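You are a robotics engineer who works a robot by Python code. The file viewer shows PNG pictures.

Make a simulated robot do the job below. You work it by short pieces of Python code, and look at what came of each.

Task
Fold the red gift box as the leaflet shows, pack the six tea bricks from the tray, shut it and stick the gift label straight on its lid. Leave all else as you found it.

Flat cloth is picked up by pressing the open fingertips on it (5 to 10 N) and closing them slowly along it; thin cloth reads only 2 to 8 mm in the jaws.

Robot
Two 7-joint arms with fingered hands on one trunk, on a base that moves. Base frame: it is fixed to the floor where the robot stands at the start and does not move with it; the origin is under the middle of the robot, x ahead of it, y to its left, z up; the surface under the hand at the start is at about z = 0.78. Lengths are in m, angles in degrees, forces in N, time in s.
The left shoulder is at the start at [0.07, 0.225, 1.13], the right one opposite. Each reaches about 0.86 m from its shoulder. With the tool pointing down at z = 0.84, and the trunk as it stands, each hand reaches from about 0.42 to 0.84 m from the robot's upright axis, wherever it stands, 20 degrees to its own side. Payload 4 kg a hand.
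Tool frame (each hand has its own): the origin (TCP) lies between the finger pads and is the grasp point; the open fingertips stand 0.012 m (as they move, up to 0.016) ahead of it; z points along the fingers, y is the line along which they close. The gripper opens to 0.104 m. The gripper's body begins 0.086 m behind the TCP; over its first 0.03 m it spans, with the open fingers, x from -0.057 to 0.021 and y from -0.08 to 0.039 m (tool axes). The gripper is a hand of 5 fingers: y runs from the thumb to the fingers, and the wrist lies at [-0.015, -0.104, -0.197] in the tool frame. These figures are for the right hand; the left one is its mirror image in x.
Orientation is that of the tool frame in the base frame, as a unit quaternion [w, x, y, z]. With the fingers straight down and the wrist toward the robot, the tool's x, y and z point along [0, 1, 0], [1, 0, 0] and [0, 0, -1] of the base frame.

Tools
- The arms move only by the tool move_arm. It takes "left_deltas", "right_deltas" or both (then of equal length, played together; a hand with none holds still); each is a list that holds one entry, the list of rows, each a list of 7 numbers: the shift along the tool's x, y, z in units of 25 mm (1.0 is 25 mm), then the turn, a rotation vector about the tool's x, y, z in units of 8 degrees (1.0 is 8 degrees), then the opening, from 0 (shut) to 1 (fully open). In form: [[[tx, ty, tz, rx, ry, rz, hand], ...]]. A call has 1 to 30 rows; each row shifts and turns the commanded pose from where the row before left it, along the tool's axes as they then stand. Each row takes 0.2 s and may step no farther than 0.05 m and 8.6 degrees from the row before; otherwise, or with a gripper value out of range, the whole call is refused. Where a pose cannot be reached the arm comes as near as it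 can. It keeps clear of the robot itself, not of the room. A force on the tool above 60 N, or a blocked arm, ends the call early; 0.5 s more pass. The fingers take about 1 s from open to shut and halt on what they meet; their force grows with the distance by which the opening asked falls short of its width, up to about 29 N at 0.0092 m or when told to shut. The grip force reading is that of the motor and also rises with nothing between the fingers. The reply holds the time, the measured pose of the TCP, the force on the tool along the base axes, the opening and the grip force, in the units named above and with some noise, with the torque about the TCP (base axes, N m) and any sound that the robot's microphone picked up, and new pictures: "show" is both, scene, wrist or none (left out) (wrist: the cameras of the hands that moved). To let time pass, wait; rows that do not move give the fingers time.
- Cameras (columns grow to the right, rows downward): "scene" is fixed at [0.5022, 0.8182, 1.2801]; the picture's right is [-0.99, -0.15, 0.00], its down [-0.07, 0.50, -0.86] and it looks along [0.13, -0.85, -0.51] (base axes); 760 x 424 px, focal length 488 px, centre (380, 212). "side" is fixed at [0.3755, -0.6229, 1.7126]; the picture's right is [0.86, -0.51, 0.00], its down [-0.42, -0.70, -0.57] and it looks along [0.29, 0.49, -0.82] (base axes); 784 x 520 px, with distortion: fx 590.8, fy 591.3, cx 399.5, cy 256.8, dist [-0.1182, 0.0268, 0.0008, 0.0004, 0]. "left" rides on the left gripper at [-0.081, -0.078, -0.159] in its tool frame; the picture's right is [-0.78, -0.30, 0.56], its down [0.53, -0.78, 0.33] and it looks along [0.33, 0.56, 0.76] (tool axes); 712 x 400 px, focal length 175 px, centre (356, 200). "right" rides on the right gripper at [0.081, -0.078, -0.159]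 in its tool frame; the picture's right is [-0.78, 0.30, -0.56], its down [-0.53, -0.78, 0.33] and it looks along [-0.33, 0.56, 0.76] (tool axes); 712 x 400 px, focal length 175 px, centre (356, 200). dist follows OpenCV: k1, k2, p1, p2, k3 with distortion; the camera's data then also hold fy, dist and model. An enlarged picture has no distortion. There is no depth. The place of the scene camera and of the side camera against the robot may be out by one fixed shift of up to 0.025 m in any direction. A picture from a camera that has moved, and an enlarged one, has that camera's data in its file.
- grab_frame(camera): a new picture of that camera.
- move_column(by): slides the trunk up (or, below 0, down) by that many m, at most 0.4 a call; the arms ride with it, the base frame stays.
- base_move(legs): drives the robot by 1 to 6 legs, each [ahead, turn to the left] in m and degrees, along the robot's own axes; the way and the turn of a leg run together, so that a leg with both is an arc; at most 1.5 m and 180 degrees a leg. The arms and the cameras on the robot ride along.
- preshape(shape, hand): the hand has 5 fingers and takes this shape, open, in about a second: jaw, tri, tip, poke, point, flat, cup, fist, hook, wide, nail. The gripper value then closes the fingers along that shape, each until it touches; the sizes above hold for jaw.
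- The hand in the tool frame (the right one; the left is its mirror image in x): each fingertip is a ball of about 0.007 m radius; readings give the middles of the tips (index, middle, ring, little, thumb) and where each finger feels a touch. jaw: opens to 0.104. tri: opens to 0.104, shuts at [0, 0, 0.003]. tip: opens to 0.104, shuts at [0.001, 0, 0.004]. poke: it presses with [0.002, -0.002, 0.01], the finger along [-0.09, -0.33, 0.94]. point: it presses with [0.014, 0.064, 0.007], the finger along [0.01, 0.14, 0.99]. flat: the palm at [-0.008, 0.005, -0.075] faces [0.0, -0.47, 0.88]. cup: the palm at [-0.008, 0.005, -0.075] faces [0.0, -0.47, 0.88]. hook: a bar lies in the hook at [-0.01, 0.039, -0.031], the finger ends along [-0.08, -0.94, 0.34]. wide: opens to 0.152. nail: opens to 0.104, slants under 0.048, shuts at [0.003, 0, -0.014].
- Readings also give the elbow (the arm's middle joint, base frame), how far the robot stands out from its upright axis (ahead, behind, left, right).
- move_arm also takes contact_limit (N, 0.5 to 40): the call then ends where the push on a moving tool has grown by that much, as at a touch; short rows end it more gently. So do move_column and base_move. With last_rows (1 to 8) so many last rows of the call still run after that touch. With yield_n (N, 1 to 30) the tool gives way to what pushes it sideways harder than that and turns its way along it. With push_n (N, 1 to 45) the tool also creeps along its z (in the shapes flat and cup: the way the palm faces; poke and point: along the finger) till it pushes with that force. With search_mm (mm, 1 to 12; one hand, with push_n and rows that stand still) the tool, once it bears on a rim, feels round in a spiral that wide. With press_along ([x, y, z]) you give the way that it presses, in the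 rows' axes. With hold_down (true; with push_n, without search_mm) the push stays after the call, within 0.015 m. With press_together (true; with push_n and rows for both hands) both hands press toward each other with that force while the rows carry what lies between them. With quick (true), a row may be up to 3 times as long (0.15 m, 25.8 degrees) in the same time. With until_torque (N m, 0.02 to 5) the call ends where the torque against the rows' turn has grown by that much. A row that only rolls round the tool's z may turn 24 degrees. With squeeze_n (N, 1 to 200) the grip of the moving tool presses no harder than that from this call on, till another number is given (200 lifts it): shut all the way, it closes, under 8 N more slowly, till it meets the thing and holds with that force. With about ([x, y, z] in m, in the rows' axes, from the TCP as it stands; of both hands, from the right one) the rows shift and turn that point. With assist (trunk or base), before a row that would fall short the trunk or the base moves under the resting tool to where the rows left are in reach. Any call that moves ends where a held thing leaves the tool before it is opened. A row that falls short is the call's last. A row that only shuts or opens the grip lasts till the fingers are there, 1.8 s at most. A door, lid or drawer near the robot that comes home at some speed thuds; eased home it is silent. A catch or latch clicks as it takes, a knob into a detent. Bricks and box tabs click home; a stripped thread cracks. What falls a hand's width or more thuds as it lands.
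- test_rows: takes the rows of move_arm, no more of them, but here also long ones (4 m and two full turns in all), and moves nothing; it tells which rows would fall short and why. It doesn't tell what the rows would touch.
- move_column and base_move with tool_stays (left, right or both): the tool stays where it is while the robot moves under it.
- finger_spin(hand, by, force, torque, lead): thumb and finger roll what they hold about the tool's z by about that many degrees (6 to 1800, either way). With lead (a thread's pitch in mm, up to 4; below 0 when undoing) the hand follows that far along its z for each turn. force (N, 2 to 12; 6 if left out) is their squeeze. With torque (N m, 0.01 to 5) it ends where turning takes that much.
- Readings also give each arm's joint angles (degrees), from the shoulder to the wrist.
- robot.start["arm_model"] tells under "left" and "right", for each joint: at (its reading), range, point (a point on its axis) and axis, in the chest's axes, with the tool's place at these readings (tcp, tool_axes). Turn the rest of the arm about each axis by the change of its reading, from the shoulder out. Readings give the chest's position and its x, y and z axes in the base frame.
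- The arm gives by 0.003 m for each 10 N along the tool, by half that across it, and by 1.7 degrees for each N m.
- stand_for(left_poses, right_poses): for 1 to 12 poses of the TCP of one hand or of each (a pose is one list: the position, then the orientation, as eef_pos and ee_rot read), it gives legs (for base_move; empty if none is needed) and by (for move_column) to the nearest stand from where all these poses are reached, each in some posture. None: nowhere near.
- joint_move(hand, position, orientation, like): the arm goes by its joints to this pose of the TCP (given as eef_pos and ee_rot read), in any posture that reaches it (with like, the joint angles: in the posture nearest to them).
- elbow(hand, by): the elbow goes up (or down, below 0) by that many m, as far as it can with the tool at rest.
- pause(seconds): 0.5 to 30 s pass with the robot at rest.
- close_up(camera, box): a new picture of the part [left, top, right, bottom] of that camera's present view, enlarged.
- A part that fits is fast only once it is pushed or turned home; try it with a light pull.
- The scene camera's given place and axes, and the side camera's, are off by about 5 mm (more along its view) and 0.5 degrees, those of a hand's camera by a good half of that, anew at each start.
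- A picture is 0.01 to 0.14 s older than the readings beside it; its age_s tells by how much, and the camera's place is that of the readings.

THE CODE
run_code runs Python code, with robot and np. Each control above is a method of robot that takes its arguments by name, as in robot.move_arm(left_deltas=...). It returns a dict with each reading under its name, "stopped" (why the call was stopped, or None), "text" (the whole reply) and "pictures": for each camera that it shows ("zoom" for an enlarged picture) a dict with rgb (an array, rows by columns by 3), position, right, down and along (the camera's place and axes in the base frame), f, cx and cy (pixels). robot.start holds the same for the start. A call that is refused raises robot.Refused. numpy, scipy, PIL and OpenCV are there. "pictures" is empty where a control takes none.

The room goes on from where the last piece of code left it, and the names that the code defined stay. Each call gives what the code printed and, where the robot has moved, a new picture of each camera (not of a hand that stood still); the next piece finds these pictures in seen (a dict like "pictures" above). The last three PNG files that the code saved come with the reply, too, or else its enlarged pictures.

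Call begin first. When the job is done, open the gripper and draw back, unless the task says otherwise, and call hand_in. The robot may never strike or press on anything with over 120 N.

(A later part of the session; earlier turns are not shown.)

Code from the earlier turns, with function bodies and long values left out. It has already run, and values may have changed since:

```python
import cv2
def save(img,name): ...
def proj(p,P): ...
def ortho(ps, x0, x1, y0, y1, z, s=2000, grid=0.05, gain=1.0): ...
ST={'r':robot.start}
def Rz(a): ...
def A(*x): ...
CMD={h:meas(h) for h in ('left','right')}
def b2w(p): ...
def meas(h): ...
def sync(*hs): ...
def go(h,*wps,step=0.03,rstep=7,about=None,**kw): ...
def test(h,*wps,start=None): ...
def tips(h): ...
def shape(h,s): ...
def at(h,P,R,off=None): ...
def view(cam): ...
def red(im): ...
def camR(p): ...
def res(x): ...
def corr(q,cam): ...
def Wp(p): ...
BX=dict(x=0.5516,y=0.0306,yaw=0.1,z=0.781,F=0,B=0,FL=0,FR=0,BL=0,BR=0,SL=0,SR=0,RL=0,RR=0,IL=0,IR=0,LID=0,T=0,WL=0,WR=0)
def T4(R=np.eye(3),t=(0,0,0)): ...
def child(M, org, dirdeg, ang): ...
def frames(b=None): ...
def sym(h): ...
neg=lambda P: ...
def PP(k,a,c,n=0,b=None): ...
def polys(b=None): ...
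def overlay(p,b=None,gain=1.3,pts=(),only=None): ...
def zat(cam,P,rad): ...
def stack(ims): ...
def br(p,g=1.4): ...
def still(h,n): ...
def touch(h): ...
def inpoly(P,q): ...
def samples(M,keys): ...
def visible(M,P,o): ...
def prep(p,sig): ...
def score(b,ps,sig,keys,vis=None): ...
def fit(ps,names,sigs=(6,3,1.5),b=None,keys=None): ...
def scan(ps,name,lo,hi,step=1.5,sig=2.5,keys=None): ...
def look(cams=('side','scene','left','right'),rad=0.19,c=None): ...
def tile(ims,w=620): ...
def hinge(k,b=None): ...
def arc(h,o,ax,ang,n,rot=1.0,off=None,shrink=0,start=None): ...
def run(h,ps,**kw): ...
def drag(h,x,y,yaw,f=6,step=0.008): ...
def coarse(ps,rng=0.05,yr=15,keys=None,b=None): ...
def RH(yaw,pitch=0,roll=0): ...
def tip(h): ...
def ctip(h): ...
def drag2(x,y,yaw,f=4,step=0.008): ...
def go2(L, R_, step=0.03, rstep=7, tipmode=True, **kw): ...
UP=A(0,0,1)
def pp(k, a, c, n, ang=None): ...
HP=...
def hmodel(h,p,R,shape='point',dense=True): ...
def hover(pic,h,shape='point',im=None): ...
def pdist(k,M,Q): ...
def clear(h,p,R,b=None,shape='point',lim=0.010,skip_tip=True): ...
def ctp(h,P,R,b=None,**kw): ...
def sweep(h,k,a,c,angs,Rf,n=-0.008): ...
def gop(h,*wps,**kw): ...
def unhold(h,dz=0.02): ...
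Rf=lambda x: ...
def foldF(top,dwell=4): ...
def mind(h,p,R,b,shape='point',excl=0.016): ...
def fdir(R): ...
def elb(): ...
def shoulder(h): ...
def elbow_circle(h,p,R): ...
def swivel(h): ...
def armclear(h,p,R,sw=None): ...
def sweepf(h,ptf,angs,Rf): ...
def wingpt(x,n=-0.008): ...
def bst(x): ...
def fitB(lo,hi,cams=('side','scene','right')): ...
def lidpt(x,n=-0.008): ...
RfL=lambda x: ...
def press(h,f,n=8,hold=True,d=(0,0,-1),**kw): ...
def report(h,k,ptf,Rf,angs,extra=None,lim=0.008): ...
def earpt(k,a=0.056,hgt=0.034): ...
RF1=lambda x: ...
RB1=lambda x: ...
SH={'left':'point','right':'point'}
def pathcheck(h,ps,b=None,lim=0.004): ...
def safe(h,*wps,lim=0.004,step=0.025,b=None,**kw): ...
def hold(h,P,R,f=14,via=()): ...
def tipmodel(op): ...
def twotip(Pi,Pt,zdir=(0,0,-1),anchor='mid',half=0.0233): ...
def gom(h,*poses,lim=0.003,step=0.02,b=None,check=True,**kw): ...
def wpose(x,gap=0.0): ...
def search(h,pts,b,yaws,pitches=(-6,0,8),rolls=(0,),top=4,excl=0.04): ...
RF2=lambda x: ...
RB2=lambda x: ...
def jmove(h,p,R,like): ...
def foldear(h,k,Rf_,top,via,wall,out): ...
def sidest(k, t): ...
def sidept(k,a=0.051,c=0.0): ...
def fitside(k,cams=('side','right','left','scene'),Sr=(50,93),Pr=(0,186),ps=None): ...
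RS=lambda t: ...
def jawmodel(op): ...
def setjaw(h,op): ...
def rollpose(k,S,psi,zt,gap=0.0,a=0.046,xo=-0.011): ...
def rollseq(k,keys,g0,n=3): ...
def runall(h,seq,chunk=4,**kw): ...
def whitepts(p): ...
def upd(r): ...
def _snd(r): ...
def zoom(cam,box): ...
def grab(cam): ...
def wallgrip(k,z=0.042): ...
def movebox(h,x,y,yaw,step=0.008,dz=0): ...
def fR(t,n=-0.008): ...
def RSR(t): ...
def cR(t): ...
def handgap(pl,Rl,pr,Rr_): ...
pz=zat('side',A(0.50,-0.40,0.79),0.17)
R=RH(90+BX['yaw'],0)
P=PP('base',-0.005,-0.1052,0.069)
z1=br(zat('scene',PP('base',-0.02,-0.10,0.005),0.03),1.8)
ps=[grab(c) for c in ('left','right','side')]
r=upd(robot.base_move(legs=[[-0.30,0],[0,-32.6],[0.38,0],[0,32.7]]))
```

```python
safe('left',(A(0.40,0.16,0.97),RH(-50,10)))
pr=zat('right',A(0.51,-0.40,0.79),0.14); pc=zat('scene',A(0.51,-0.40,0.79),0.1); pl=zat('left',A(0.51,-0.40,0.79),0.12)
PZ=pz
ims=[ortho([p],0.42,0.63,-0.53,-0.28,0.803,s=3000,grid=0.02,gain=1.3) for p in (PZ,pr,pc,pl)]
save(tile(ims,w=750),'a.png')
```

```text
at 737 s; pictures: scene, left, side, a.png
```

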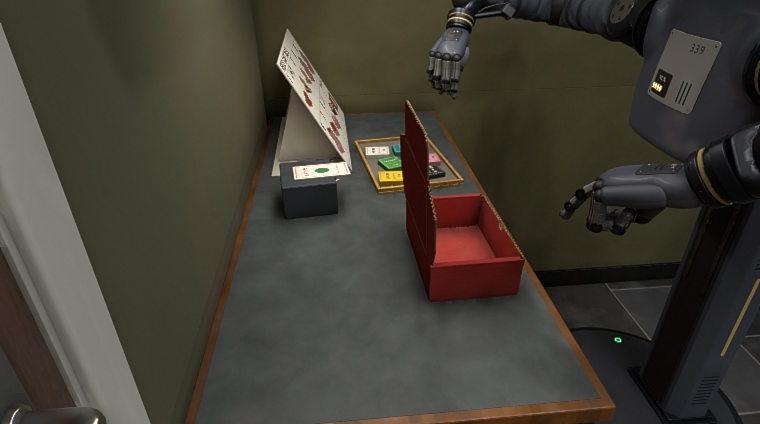

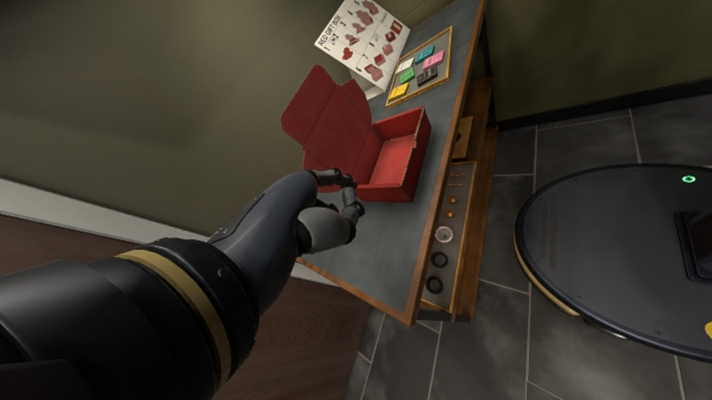

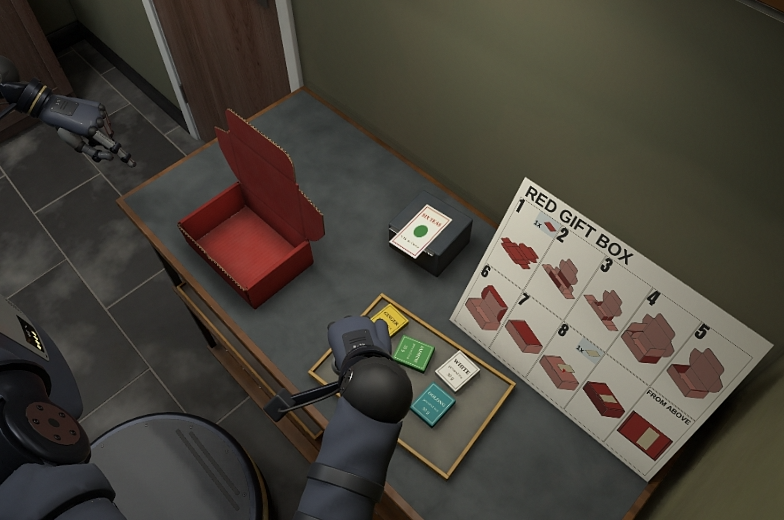

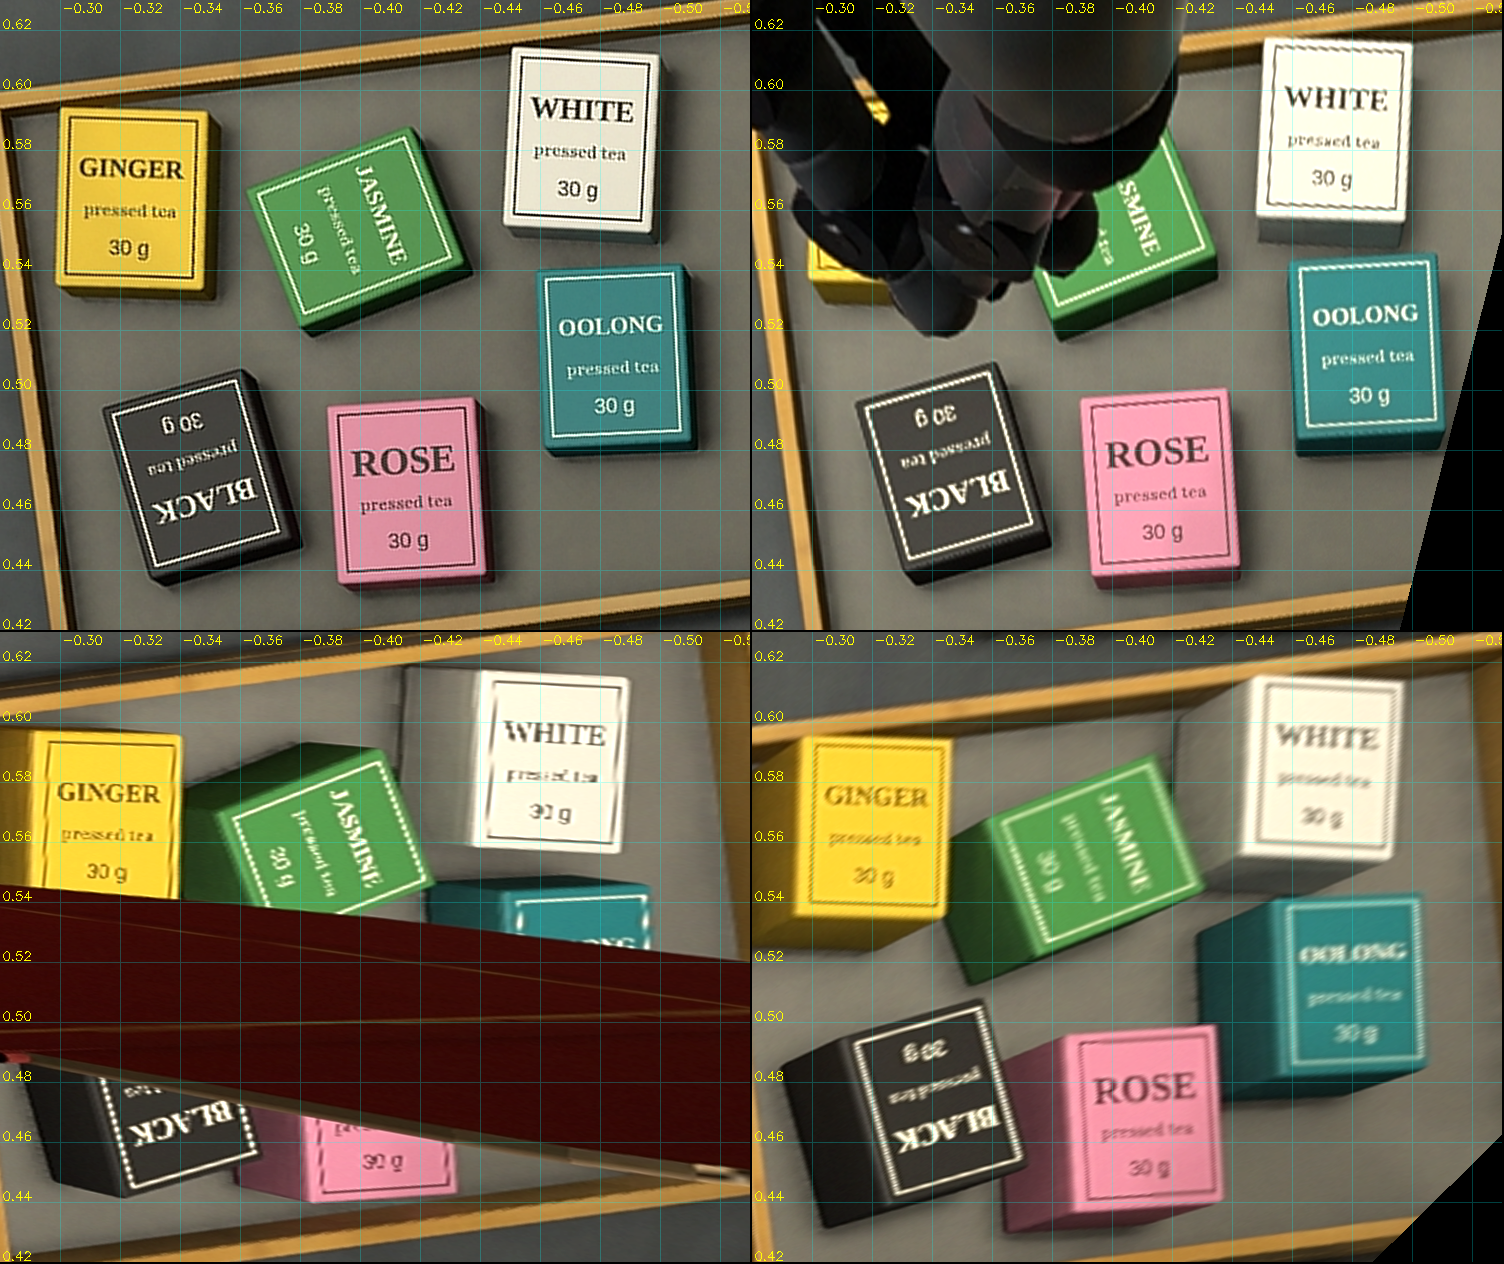

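```python
shape('right','tip');SH['right']='tip';sync('right')
r=run('right',[(*CMD['right'],0.06/0.104)]*2,quiet=True);print(r['right_opening'],r['right_fingertips'])
HP['tip']=tipmodel(0.058)
def mclear(h,p,R,skip=('base','table')):
    c={k:v for k,v in clear(h,p,R,BX,shape=SH[h],lim=0.05,skip_tip=False).items() if k.split(':')[0] not in skip};k=min(c,key=c.get);return k,c[k]
for a,c,yaw,roll in [(0.039,0,90,-20),(0.039,0,90,-28),(0.039,0,90,-35),(0.039,0.038,90,-30),(0.039,-0.038,90,-30),(0.039,0.045,90,-30),(0.039,-0.045,90,-30),(-0.022,0,90,0),(-0.022,0,90,-10),(-0.022,0.04,90,-5),(-0.022,-0.04,90,-5),(0,0,0,0),(0,0.054,0,0),(0,-0.054,0,-10),(0,-0.054,0,10)]:
    R=RH(yaw+BX['yaw'],0,roll);P=PP('base',a,c,0.001+0.0085);p=P-R@A(0,0,0.0037)
    print(a,c,yaw,roll,mclear('right',p,R),armclear('right',p,R))
```

```text
0.0604 [[-0.0001, 0.0371, 0.0039], [-0.0093, -0.0044, -0.0467], [-0.025, -0.0072, -0.0546], [-0.0364, -0.0071, -0.0624], [-0.0002, -0.0383, 0.0026]]
0.039 0 90 -20 ('B:lit', -2.1) {'elbow': array([ 0.363, -0.408,  1.028]), 'table': 0.159, 'reach': 0.476}
0.039 0 90 -28 ('B:lit', 6.2) {'elbow': array([ 0.358, -0.415,  1.022]), 'table': 0.15, 'reach': 0.456}
0.039 0 90 -35 ('LID:lit', 13.7) {'elbow': array([ 0.354, -0.42 ,  1.015]), 'table': 0.139, 'reach': 0.442}
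0.039 0.038 90 -30 ('IL:idx', 3.7) {'elbow': array([ 0.367, -0.382,  1.021]), 'table': 0.147, 'reach': 0.469}
0.039 -0.038 90 -30 ('IR:thumb', -0.0) {'elbow': array([ 0.343, -0.45 ,  1.019]), 'table': 0.147, 'reach': 0.438}
0.039 0.045 90 -30 ('IL:idx', -3.3) {'elbow': array([ 0.369, -0.375,  1.022]), 'table': 0.147, 'reach': 0.472}
0.039 -0.045 90 -30 ('IR:thumb', -7.0) {'elbow': array([ 0.34 , -0.456,  1.019]), 'table': 0.147, 'reach': 0.435}
-0.022 0 90 0 ('F:idx', 32.2) {'elbow': array([ 0.365, -0.406,  1.032]), 'table': 0.166, 'reach': 0.481}
-0.022 0 90 -10 ('F:idx', 19.9) {'elbow': array([ 0.36 , -0.417,  1.03 ]), 'table': 0.166, 'reach': 0.451}
-0.022 0.04 90 -5 ('IL:idx', 2.1) {'elbow': array([ 0.372, -0.375,  1.033]), 'table': 0.167, 'reach': 0.483}
-0.022 -0.04 90 -5 ('IR:thumb', -1.9) {'elbow': array([ 0.349, -0.446,  1.03 ]), 'table': 0.167, 'reach': 0.451}
0 0 0 0 ('F:thumb', 9.5) {'elbow': array([ 0.376, -0.342,  1.03 ]), 'table': 0.166, 'reach': 0.447}
0 0.054 0 0 ('F:thumb', 9.5) {'elbow': array([ 0.377, -0.288,  1.032]), 'table': 0.166, 'reach': 0.482}
0 -0.054 0 -10 ('IR:lit', 3.0) {'elbow': array([ 0.374, -0.361,  1.029]), 'table': 0.166, 'reach': 0.436}
0 -0.054 0 10 ('SR:lit', -10.6) {'elbow': array([ 0.354, -0.429,  1.024]), 'table': 0.161, 'reach': 0.401}
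at 741 s; pictures: scene, right, side
```

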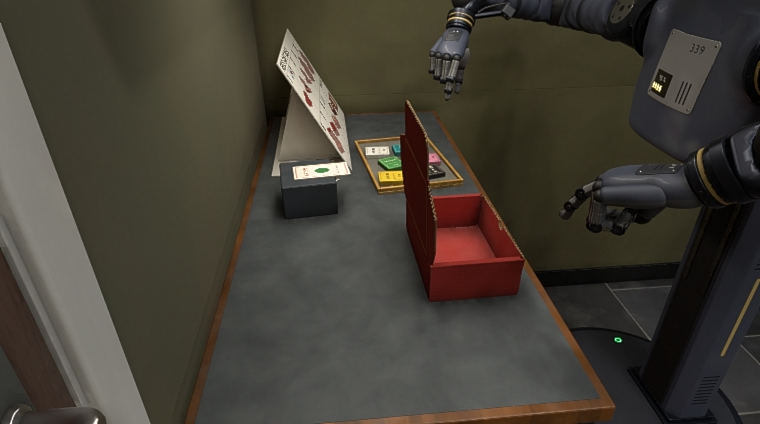

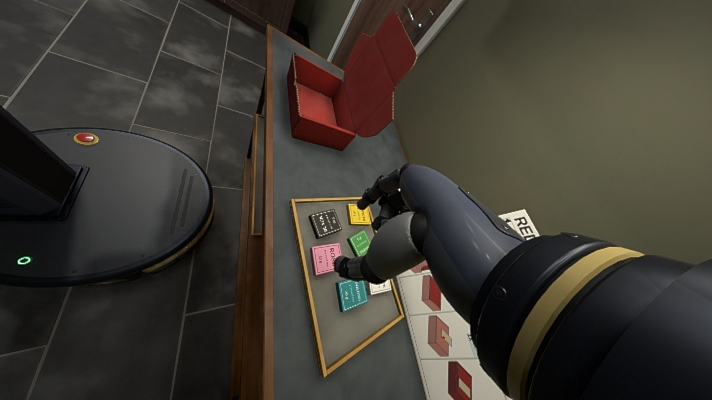

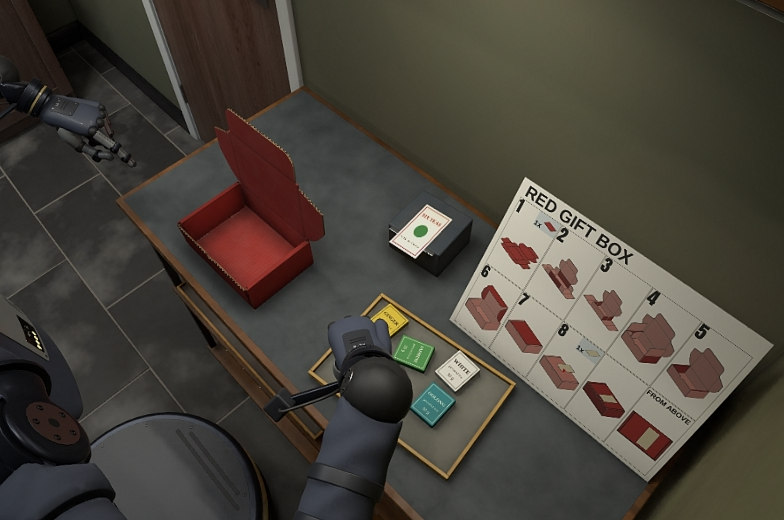

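```python
BR={'ginger':[0.5655,-0.323,-1.9],'jasmine':[0.5555,-0.398,-68.6],'white':[0.5855,-0.473,-2.9],'oolong':[0.513,-0.484,2.6],'rose':[0.4685,-0.4146,3.0],'black':[0.4735,-0.345,195.7]}
TO=A(0,0,0.0033)
def tp(P,R,op=None): return (np.array(P,float)-R@TO,R) if op is None else (np.array(P,float)-R@TO,R,op/0.104)
def tmid(h='right'):
    T=tips(h);return (T[0]+T[4])/2
def brickpts(x,y,yaw,z):
    return [A(x,y,z)+Rz(yaw)@A(a,c,0) for a,c in ((0.03,0.025),(0.03,-0.025),(-0.03,-0.025),(-0.03,0.025))]
x,y,w=BR['oolong'];R=RH(w+90,0,-10)
print(test('right',tp(A(x,y,0.86),R),tp(A(x,y,0.797),R))[:200])
gom('right',tp(A(x,y,0.90),R,0.064),tp(A(x,y,0.815),R,0.064))
elb();print(tips('right')[[0,4]].round(4))
ps=look(('side','right','scene','left'),rad=0.06,c=A(x,y,0.80))
T=tips('right')
save(tile([overlay(p,pts=[T[0],T[4]]+brickpts(x,y,w,0.80),only=['base']) for p in ps],w=780),'a.png')
```

```text
every row is in reach
right fingertips at the last pose, as now bent (base frame): [[0.602, -0.312, 0.796], [0.614, -0.352, 0.848], [0.629, -0.351, 0.858], [0.638, -0.349, 0.867], [0.623, -0.384, 0.79
elbows [0.021 0.451 1.224] [ 0.192 -0.584  0.991]
[[ 0.5101 -0.445   0.8137]
 [ 0.5139 -0.5221  0.8141]]
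at 744 s; pictures: scene, right, side, a.png
```

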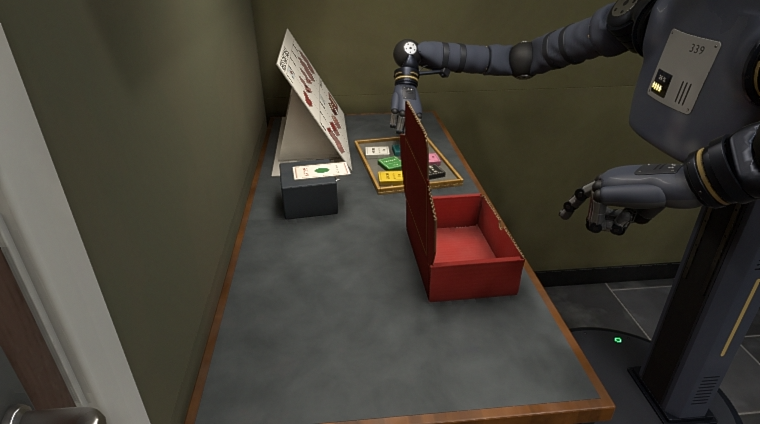

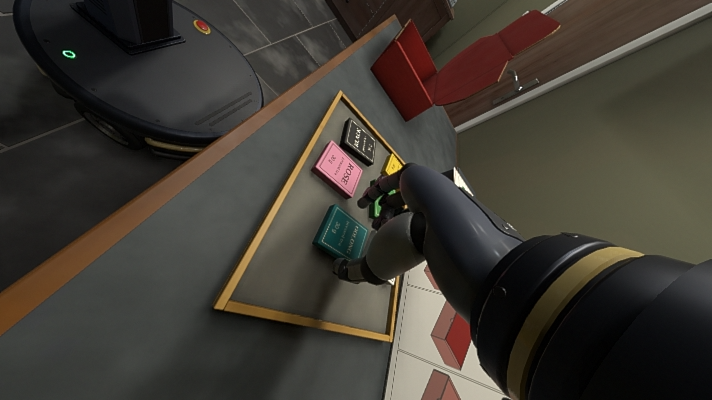

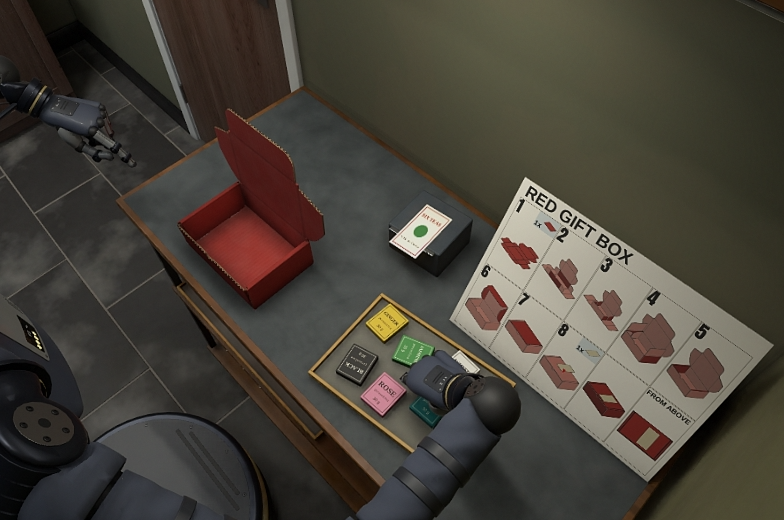

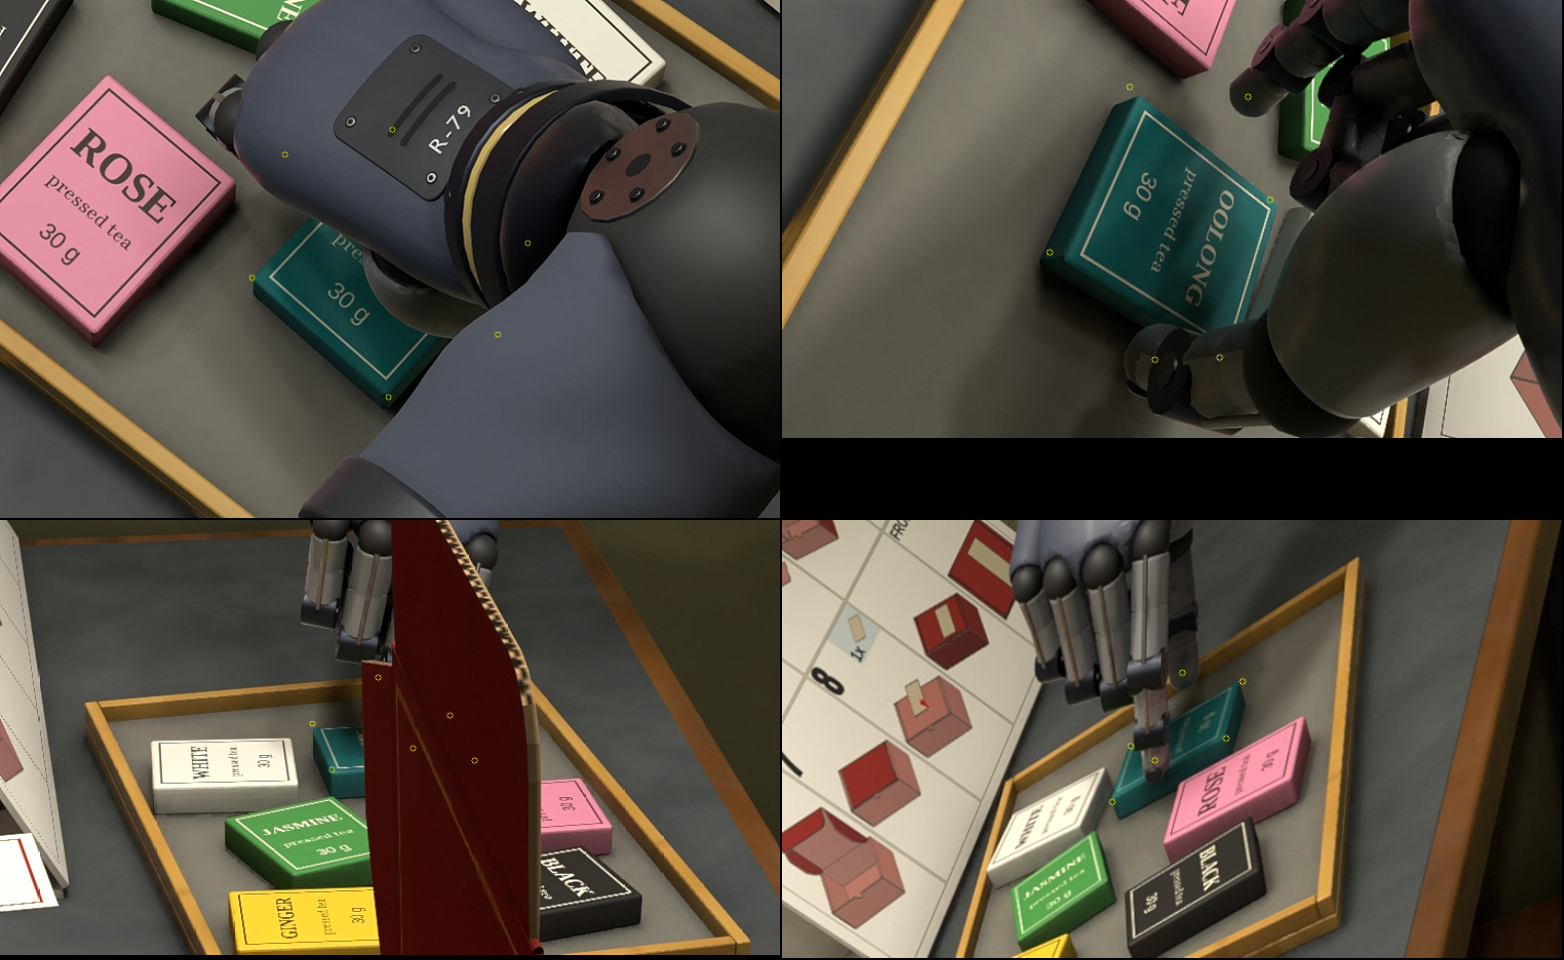

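```python
r=go('right',tp(A(x+0.001,y,0.804),R),step=0.006,quiet=True)
r=go('right',tp(A(x+0.001,y,0.791),R),step=0.001,contact_limit=2.5)
print(tips('right')[[0,4]].round(4))
ZT=float(tmid()[2]);print('touch z',ZT)
```

```text
new keys {'stopped in row 9 (right hand)': "the force on the tool changed by as much as was asked; the commanded pose now lies on the row's line, as far along as the tool got"}
t=747.1 stopped=stopped in row 9 (right hand): the force on the tool changed by as much as was asked; the commanded pose now lies on the row's line, as far along as the tool got
  r p=[ 0.5125 -0.4836  0.8006] err=[-0.9  0.4  6.4] 0.3deg F=[-0.3 -0.9  1.3] op=0.0658 gf=0.0
  | right_touch: [[0.0047, 0.0417, 0.0118], -, -, -, [0.0035, -0.0443, 0.012]]
  | right joints allow a turn about the tool's z of: [180.0, -100.0]
  | stops so far: 1
  | stopped in row 9 (right hand): the force on the tool changed by as much as was asked; the commanded pose now lies on the row's line, as far along as the tool got
[[ 0.5111 -0.4458  0.7965]
 [ 0.5148 -0.5227  0.7979]]
touch z 0.7972140658804278
at 747 s; pictures: scene, right, side
```

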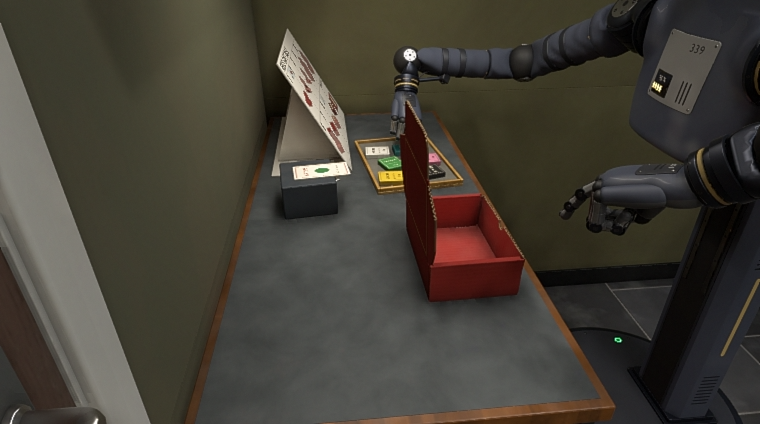

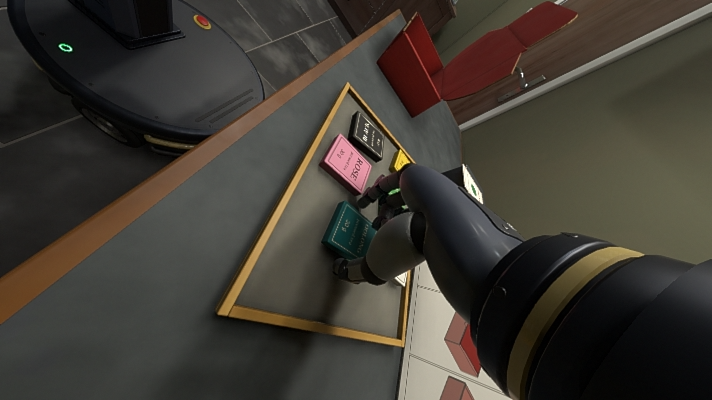

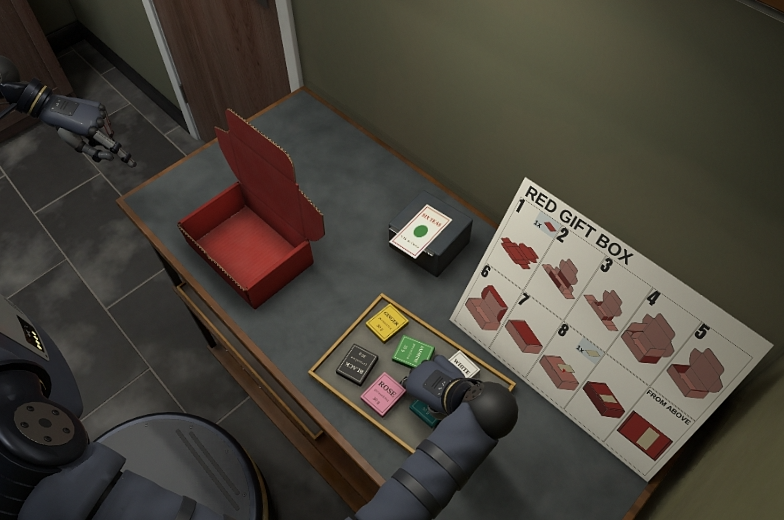

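```python
ZP=0.7978
r=go('right',tp(A(x+0.001,y,ZP),R),quiet=True)
r=run('right',[(*CMD['right'],0.0)]*2,squeeze_n=6)
r=go('right',tp(A(x+0.001,y,0.83),R),step=0.008)
ps=look(('right','left'),rad=0.06,c=A(x,y,0.82))
save(tile([br(p) for p in ps],w=780),'a.png')
```

```text
t=748.5 stopped=None
  r p=[ 0.5142 -0.4831  0.8012] err=[0.8 0.9 0.2] 0.3deg F=[ 0.3 -0.6  0.2] op=0.0493 gf=0.1
  | left_mean force: [-0.02, -0.1, 0.09]
  | right_mean force: [0.02, 0.19, 0.57]
  | right_touch: [[0.0019, 0.0298, 0.01], -, -, -, [0.0001, -0.0289, 0.0068]]
  | right joints allow a turn about the tool's z of: [180.0, -100.0]
  | stops so far: 1
t=750.0 stopped=None
  r p=[ 0.5134 -0.4835  0.8334] err=[-0.   0.5  0.2] 0.2deg F=[ 0.1  0.3 -1. ] op=0.0452 gf=6.1
  | right_touch: [[0.0007, 0.0242, 0.0043], -, -, -, [-0.0003, -0.0261, 0.003]]
  | right joints allow a turn about the tool's z of: [170.0, -100.0]
  | stops so far: 1
at 750 s; pictures: scene, right, side, a.png
```

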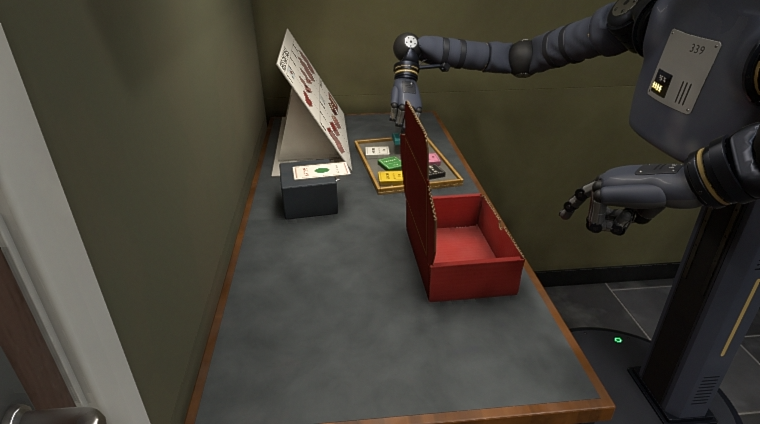

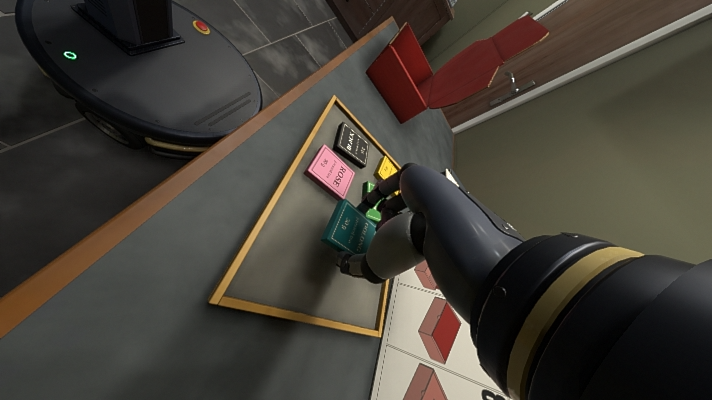

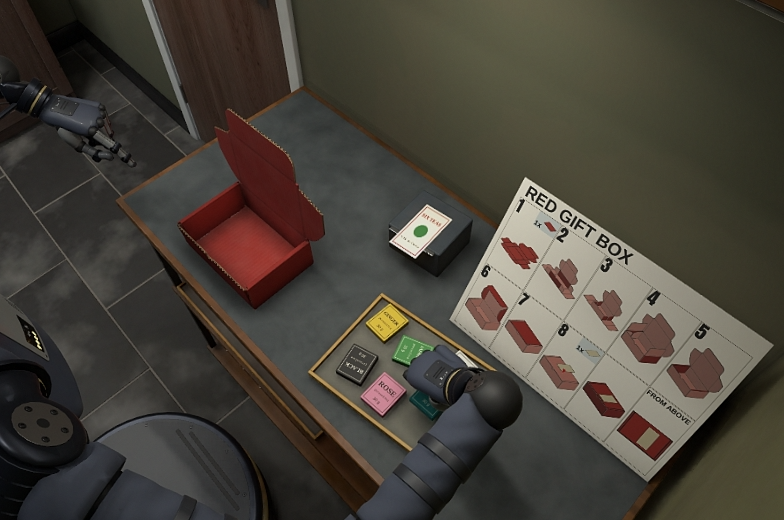

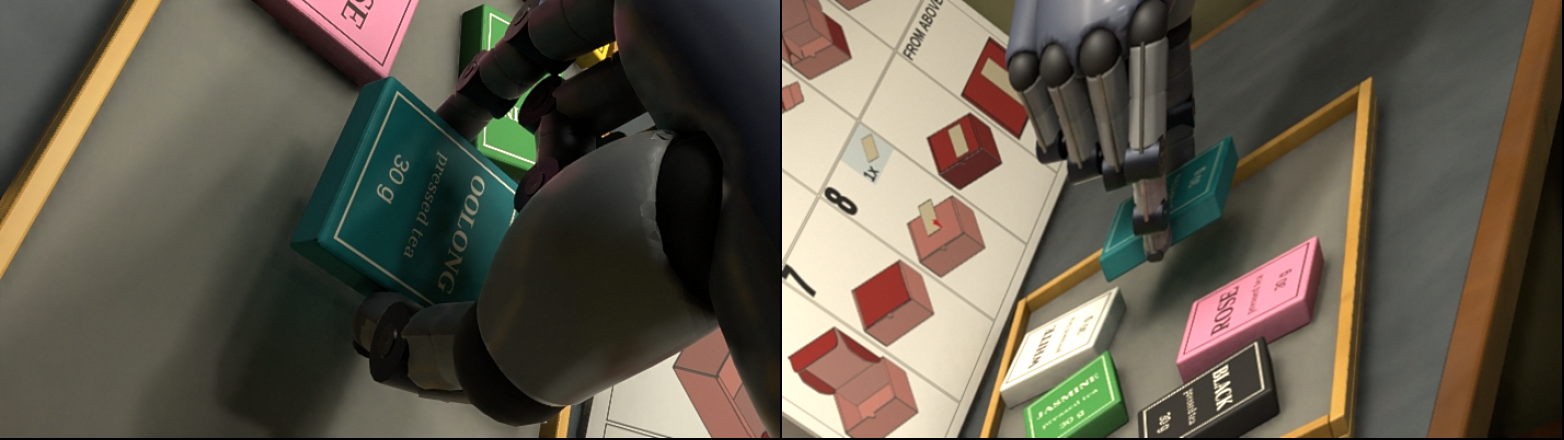

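```python
def bxp(a,c,z): P=PP('base',a,c,0);P[2]=z;return P
def place(a,c,yaw=90,roll=-10,z=0.7922,op=0.056,w=0.05):
    R=RH(yaw+BX['yaw'],0,roll);HP['tip']=tipmodel(w-0.004)
    P0=CMD['right'][0]+CMD['right'][1]@TO
    gom('right',tp(A(P0[0],P0[1],0.895),CMD['right'][1]),tp(A(0.475,-0.20,0.895),R),tp(bxp(min(a,0),c,0.895),R),tp(bxp(a,c,0.86),R),tp(bxp(a,c,z+0.008),R),step=0.025)
    r=go('right',tp(bxp(a,c,z),R),step=0.002,quiet=True);print('F',b2w(r['right_force']).round(1),r['right_opening'])
    r=run('right',[(*CMD['right'],op/0.104)]*2,quiet=True);HP['tip']=tipmodel(op)
    r=go('right',tp(bxp(a,c,z+0.028),R),step=0.007,quiet=True);return r
r=place(0.008,0.03)
ps=look(('right','side','scene'),rad=0.08,c=bxp(0.008,0.03,0.79))
save(tile([overlay(p,pts=brickpts(*bxp(0.008,0.03,0)[:2],BX['yaw'],0.794),only=['base']) for p in ps],w=780),'a.png')
```

```text
F [ 0.  -0.7  3.3] 0.0437
at 760 s; pictures: scene, right, side, a.png
```

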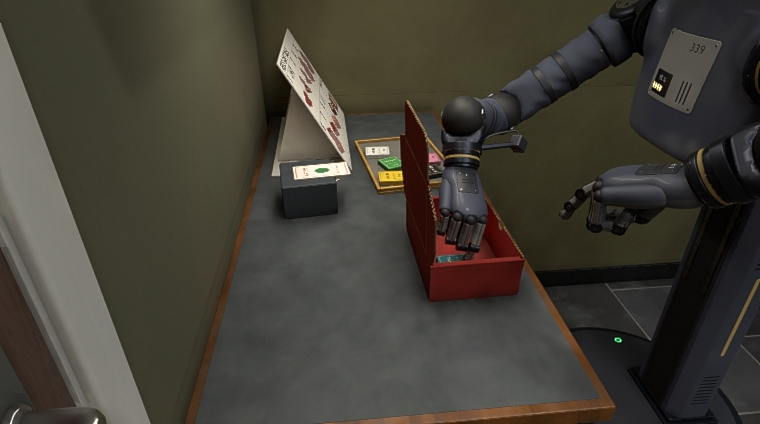

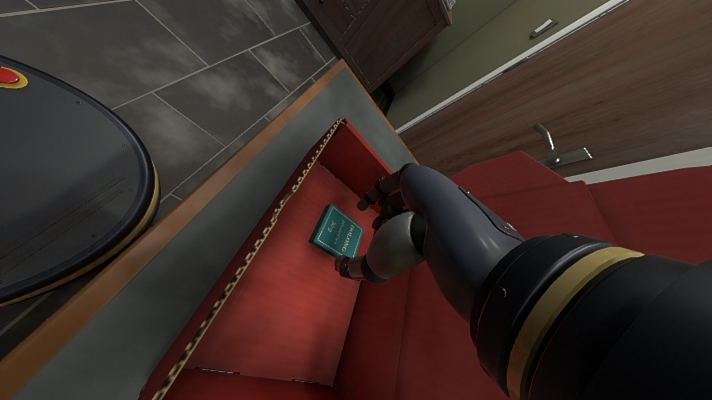

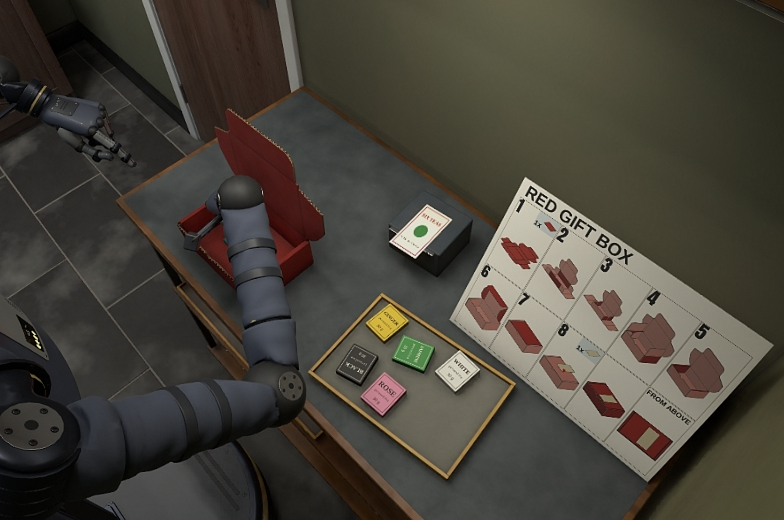

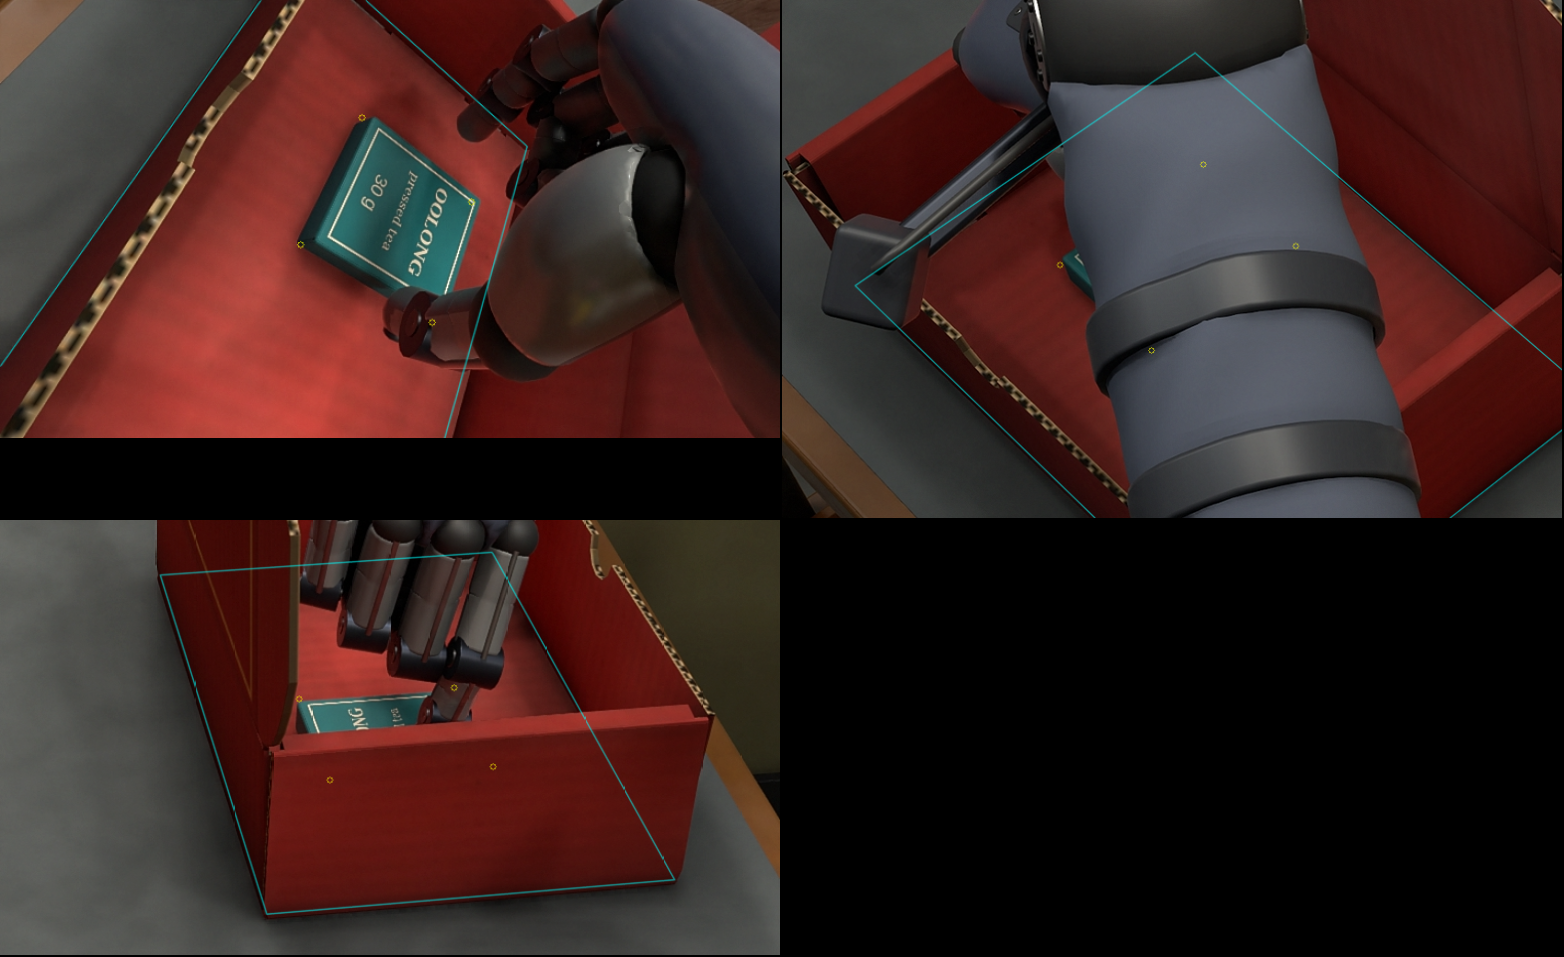

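```python
def slide(P0,w0,P1,w1,ztop,off=(-0.008,0.0),hyaw=90,roll=-22,f=1.5,op=0.012,lim=0.002,pitch=0):
    # P0,P1: brick centres (x,y); w: brick yaw; two tips on its top
    HP['tip']=tipmodel(op)
    def pose(t,z):
        w=w0+(w1-w0)*t;c=A(*P0[:2],0)*(1-t)+A(*P1[:2],0)*t+Rz(w)@A(off[0],off[1],0);c[2]=z
        return tp(c,RH(hyaw+w,pitch,roll),op)
    zc=ztop+0.009
    c=clear('right',*pose(1,zc)[:2],BX,shape='tip',lim=0.01,skip_tip=False);print('end clear',c)
    if c and min(c.values())<lim*1000: raise RuntimeError('too close')
    gom('right',pose(0,zc+0.015),pose(0,zc+0.003),lim=lim,step=0.012)
    n=max(3,int(np.linalg.norm(A(*P1[:2],0)-A(*P0[:2],0))/0.003))
    z=zc+0.003
    r=run('right',[pose(0,z)]*7+[pose(t,z) for t in np.arange(1,n+1)/n]+[pose(1,z)],push_n=f,press_along=[float(v) for v in CMD['right'][1].T@A(0,0,-1)],quiet=True)
    print('F',b2w(r['right_force']).round(1),tmid().round(4),r.get('right_touch'),r['stopped'])
    sync('right');go('right',(CMD['right'][0]+0.022*UP,CMD['right'][1]),step=0.008,quiet=True)
slide(bxp(0.0095,0.030,0),BX['yaw'],bxp(0.038,0.054,0),BX['yaw'],0.7945,off=(-0.008,-0.004))
ps=look(('right','side','scene'),rad=0.08,c=bxp(0.02,0.04,0.79))
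save(tile([overlay(p,pts=brickpts(*bxp(0.038,0.054,0)[:2],BX['yaw'],0.794),only=['base']) for p in ps[:2]],w=780),'a.png')
```

```text
end clear {'RL:idx': 6.5, 'IL:idx': 5.1, 'LID:lit': 9.4}
F [-0.   0.4  3.1] [0.5131 0.0344 0.8039] [None, None, None, None, [0.0029, -0.0176, 0.0132]] None
at 767 s; pictures: scene, right, side, a.png
```

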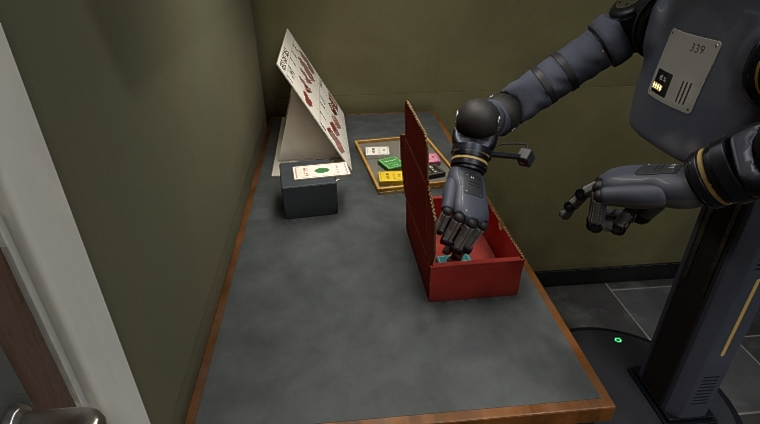

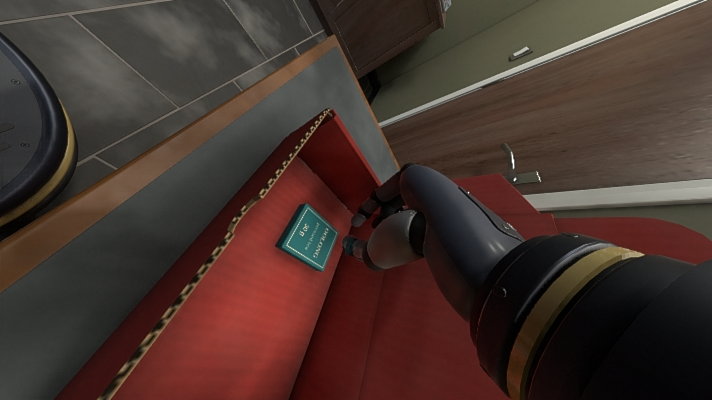

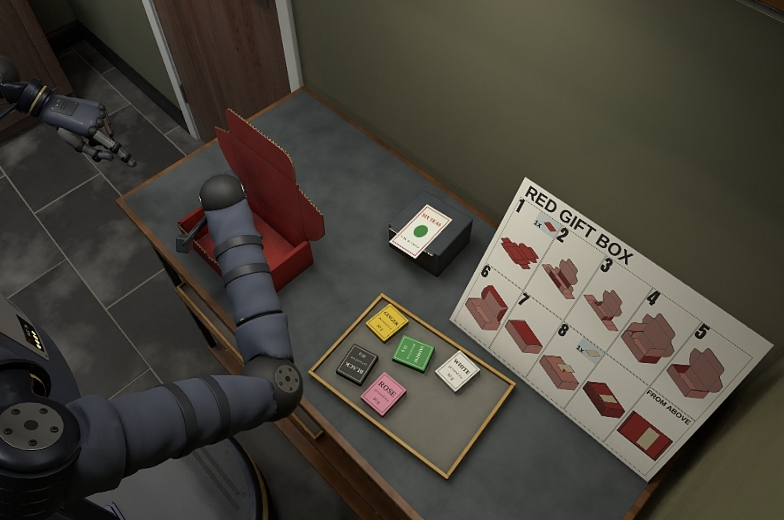

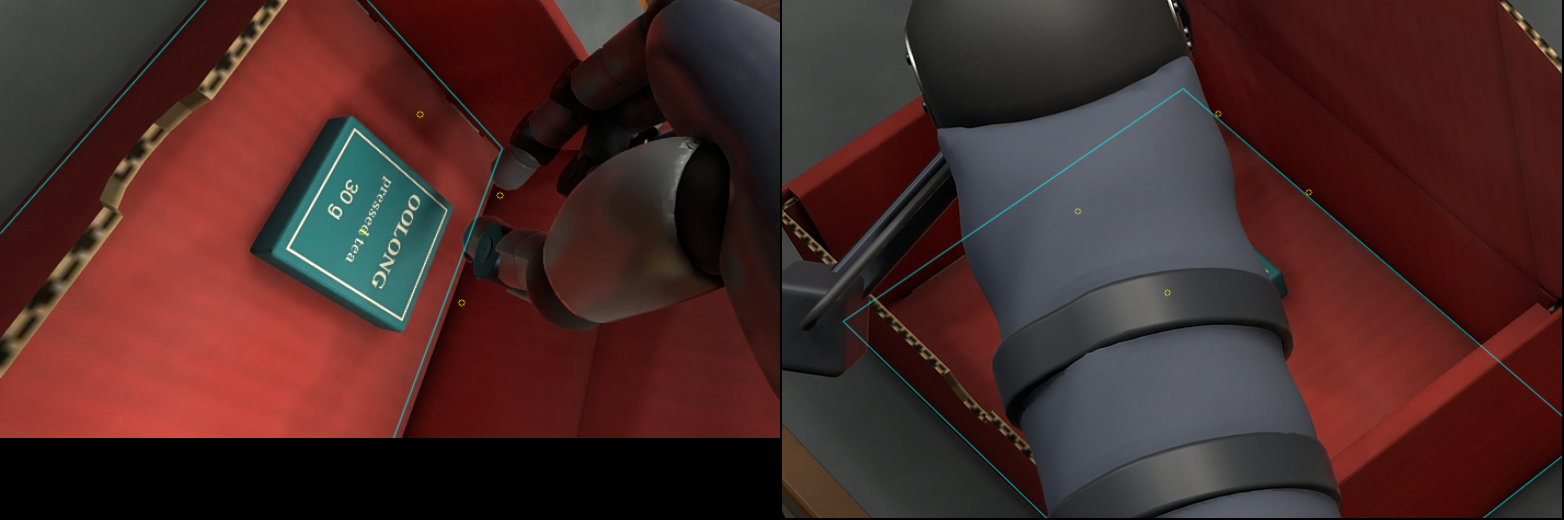

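```python
def inbox(ps,z=0.7945,s=3600,gain=1.4):
    ims=[]
    for p in ps:
        W=int(0.23*s);H=int(0.16*s);gx,gy=np.meshgrid(np.arange(W),np.arange(H))
        Q=np.stack([0.08-gy.ravel()/s,0.115-gx.ravel()/s,np.zeros(W*H)],1)@Rz(BX['yaw']).T+A(BX['x'],BX['y'],z)
        uv=proj(p,Q).astype(np.float32).reshape(H,W,2)
        im=np.clip(cv2.remap(p['rgb'],uv[...,0],uv[...,1],cv2.INTER_CUBIC)*gain,0,255).astype(np.uint8);ov=im.copy()
        for a in np.arange(-0.06,0.061,0.02):
            v=int((0.08-a)*s);cv2.line(ov,(0,v),(W,v),(0,255,255),1);cv2.putText(im,'%d'%round(a*1000),(2,v-2),0,0.42,(255,255,0),1)
        for c in np.arange(-0.10,0.101,0.02):
            u=int((0.115-c)*s);cv2.line(ov,(u,0),(u,H),(0,255,255),1);cv2.putText(im,'%d'%round(c*1000),(u+2,12),0,0.42,(255,255,0),1)
        cv2.rectangle(ov,(int((0.115-0.101)*s),int((0.08-0.0706)*s)),(int((0.115+0.101)*s),int((0.08+0.0706)*s)),(255,255,255),2)
        ims.append(cv2.addWeighted(im,0.75,ov,0.25,0))
    return ims
R=RH(20,0,-5)
gom('right',tp(bxp(0.0,0.02,0.87),RH(90,0,-15)),tp(bxp(-0.02,-0.03,0.88),R,0.02))
ps=look(('right','side','scene','left'),rad=0.13,c=bxp(0,0,0.80));fit(ps,['x','y','yaw'],sigs=(2,1.2))
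save(tile(inbox(ps[:2]),w=828),'a.png')
```

```text
{'x': 0.4867, 'y': -0.0157, 'yaw': 1.6}
at 770 s; pictures: scene, right, side, a.png
```

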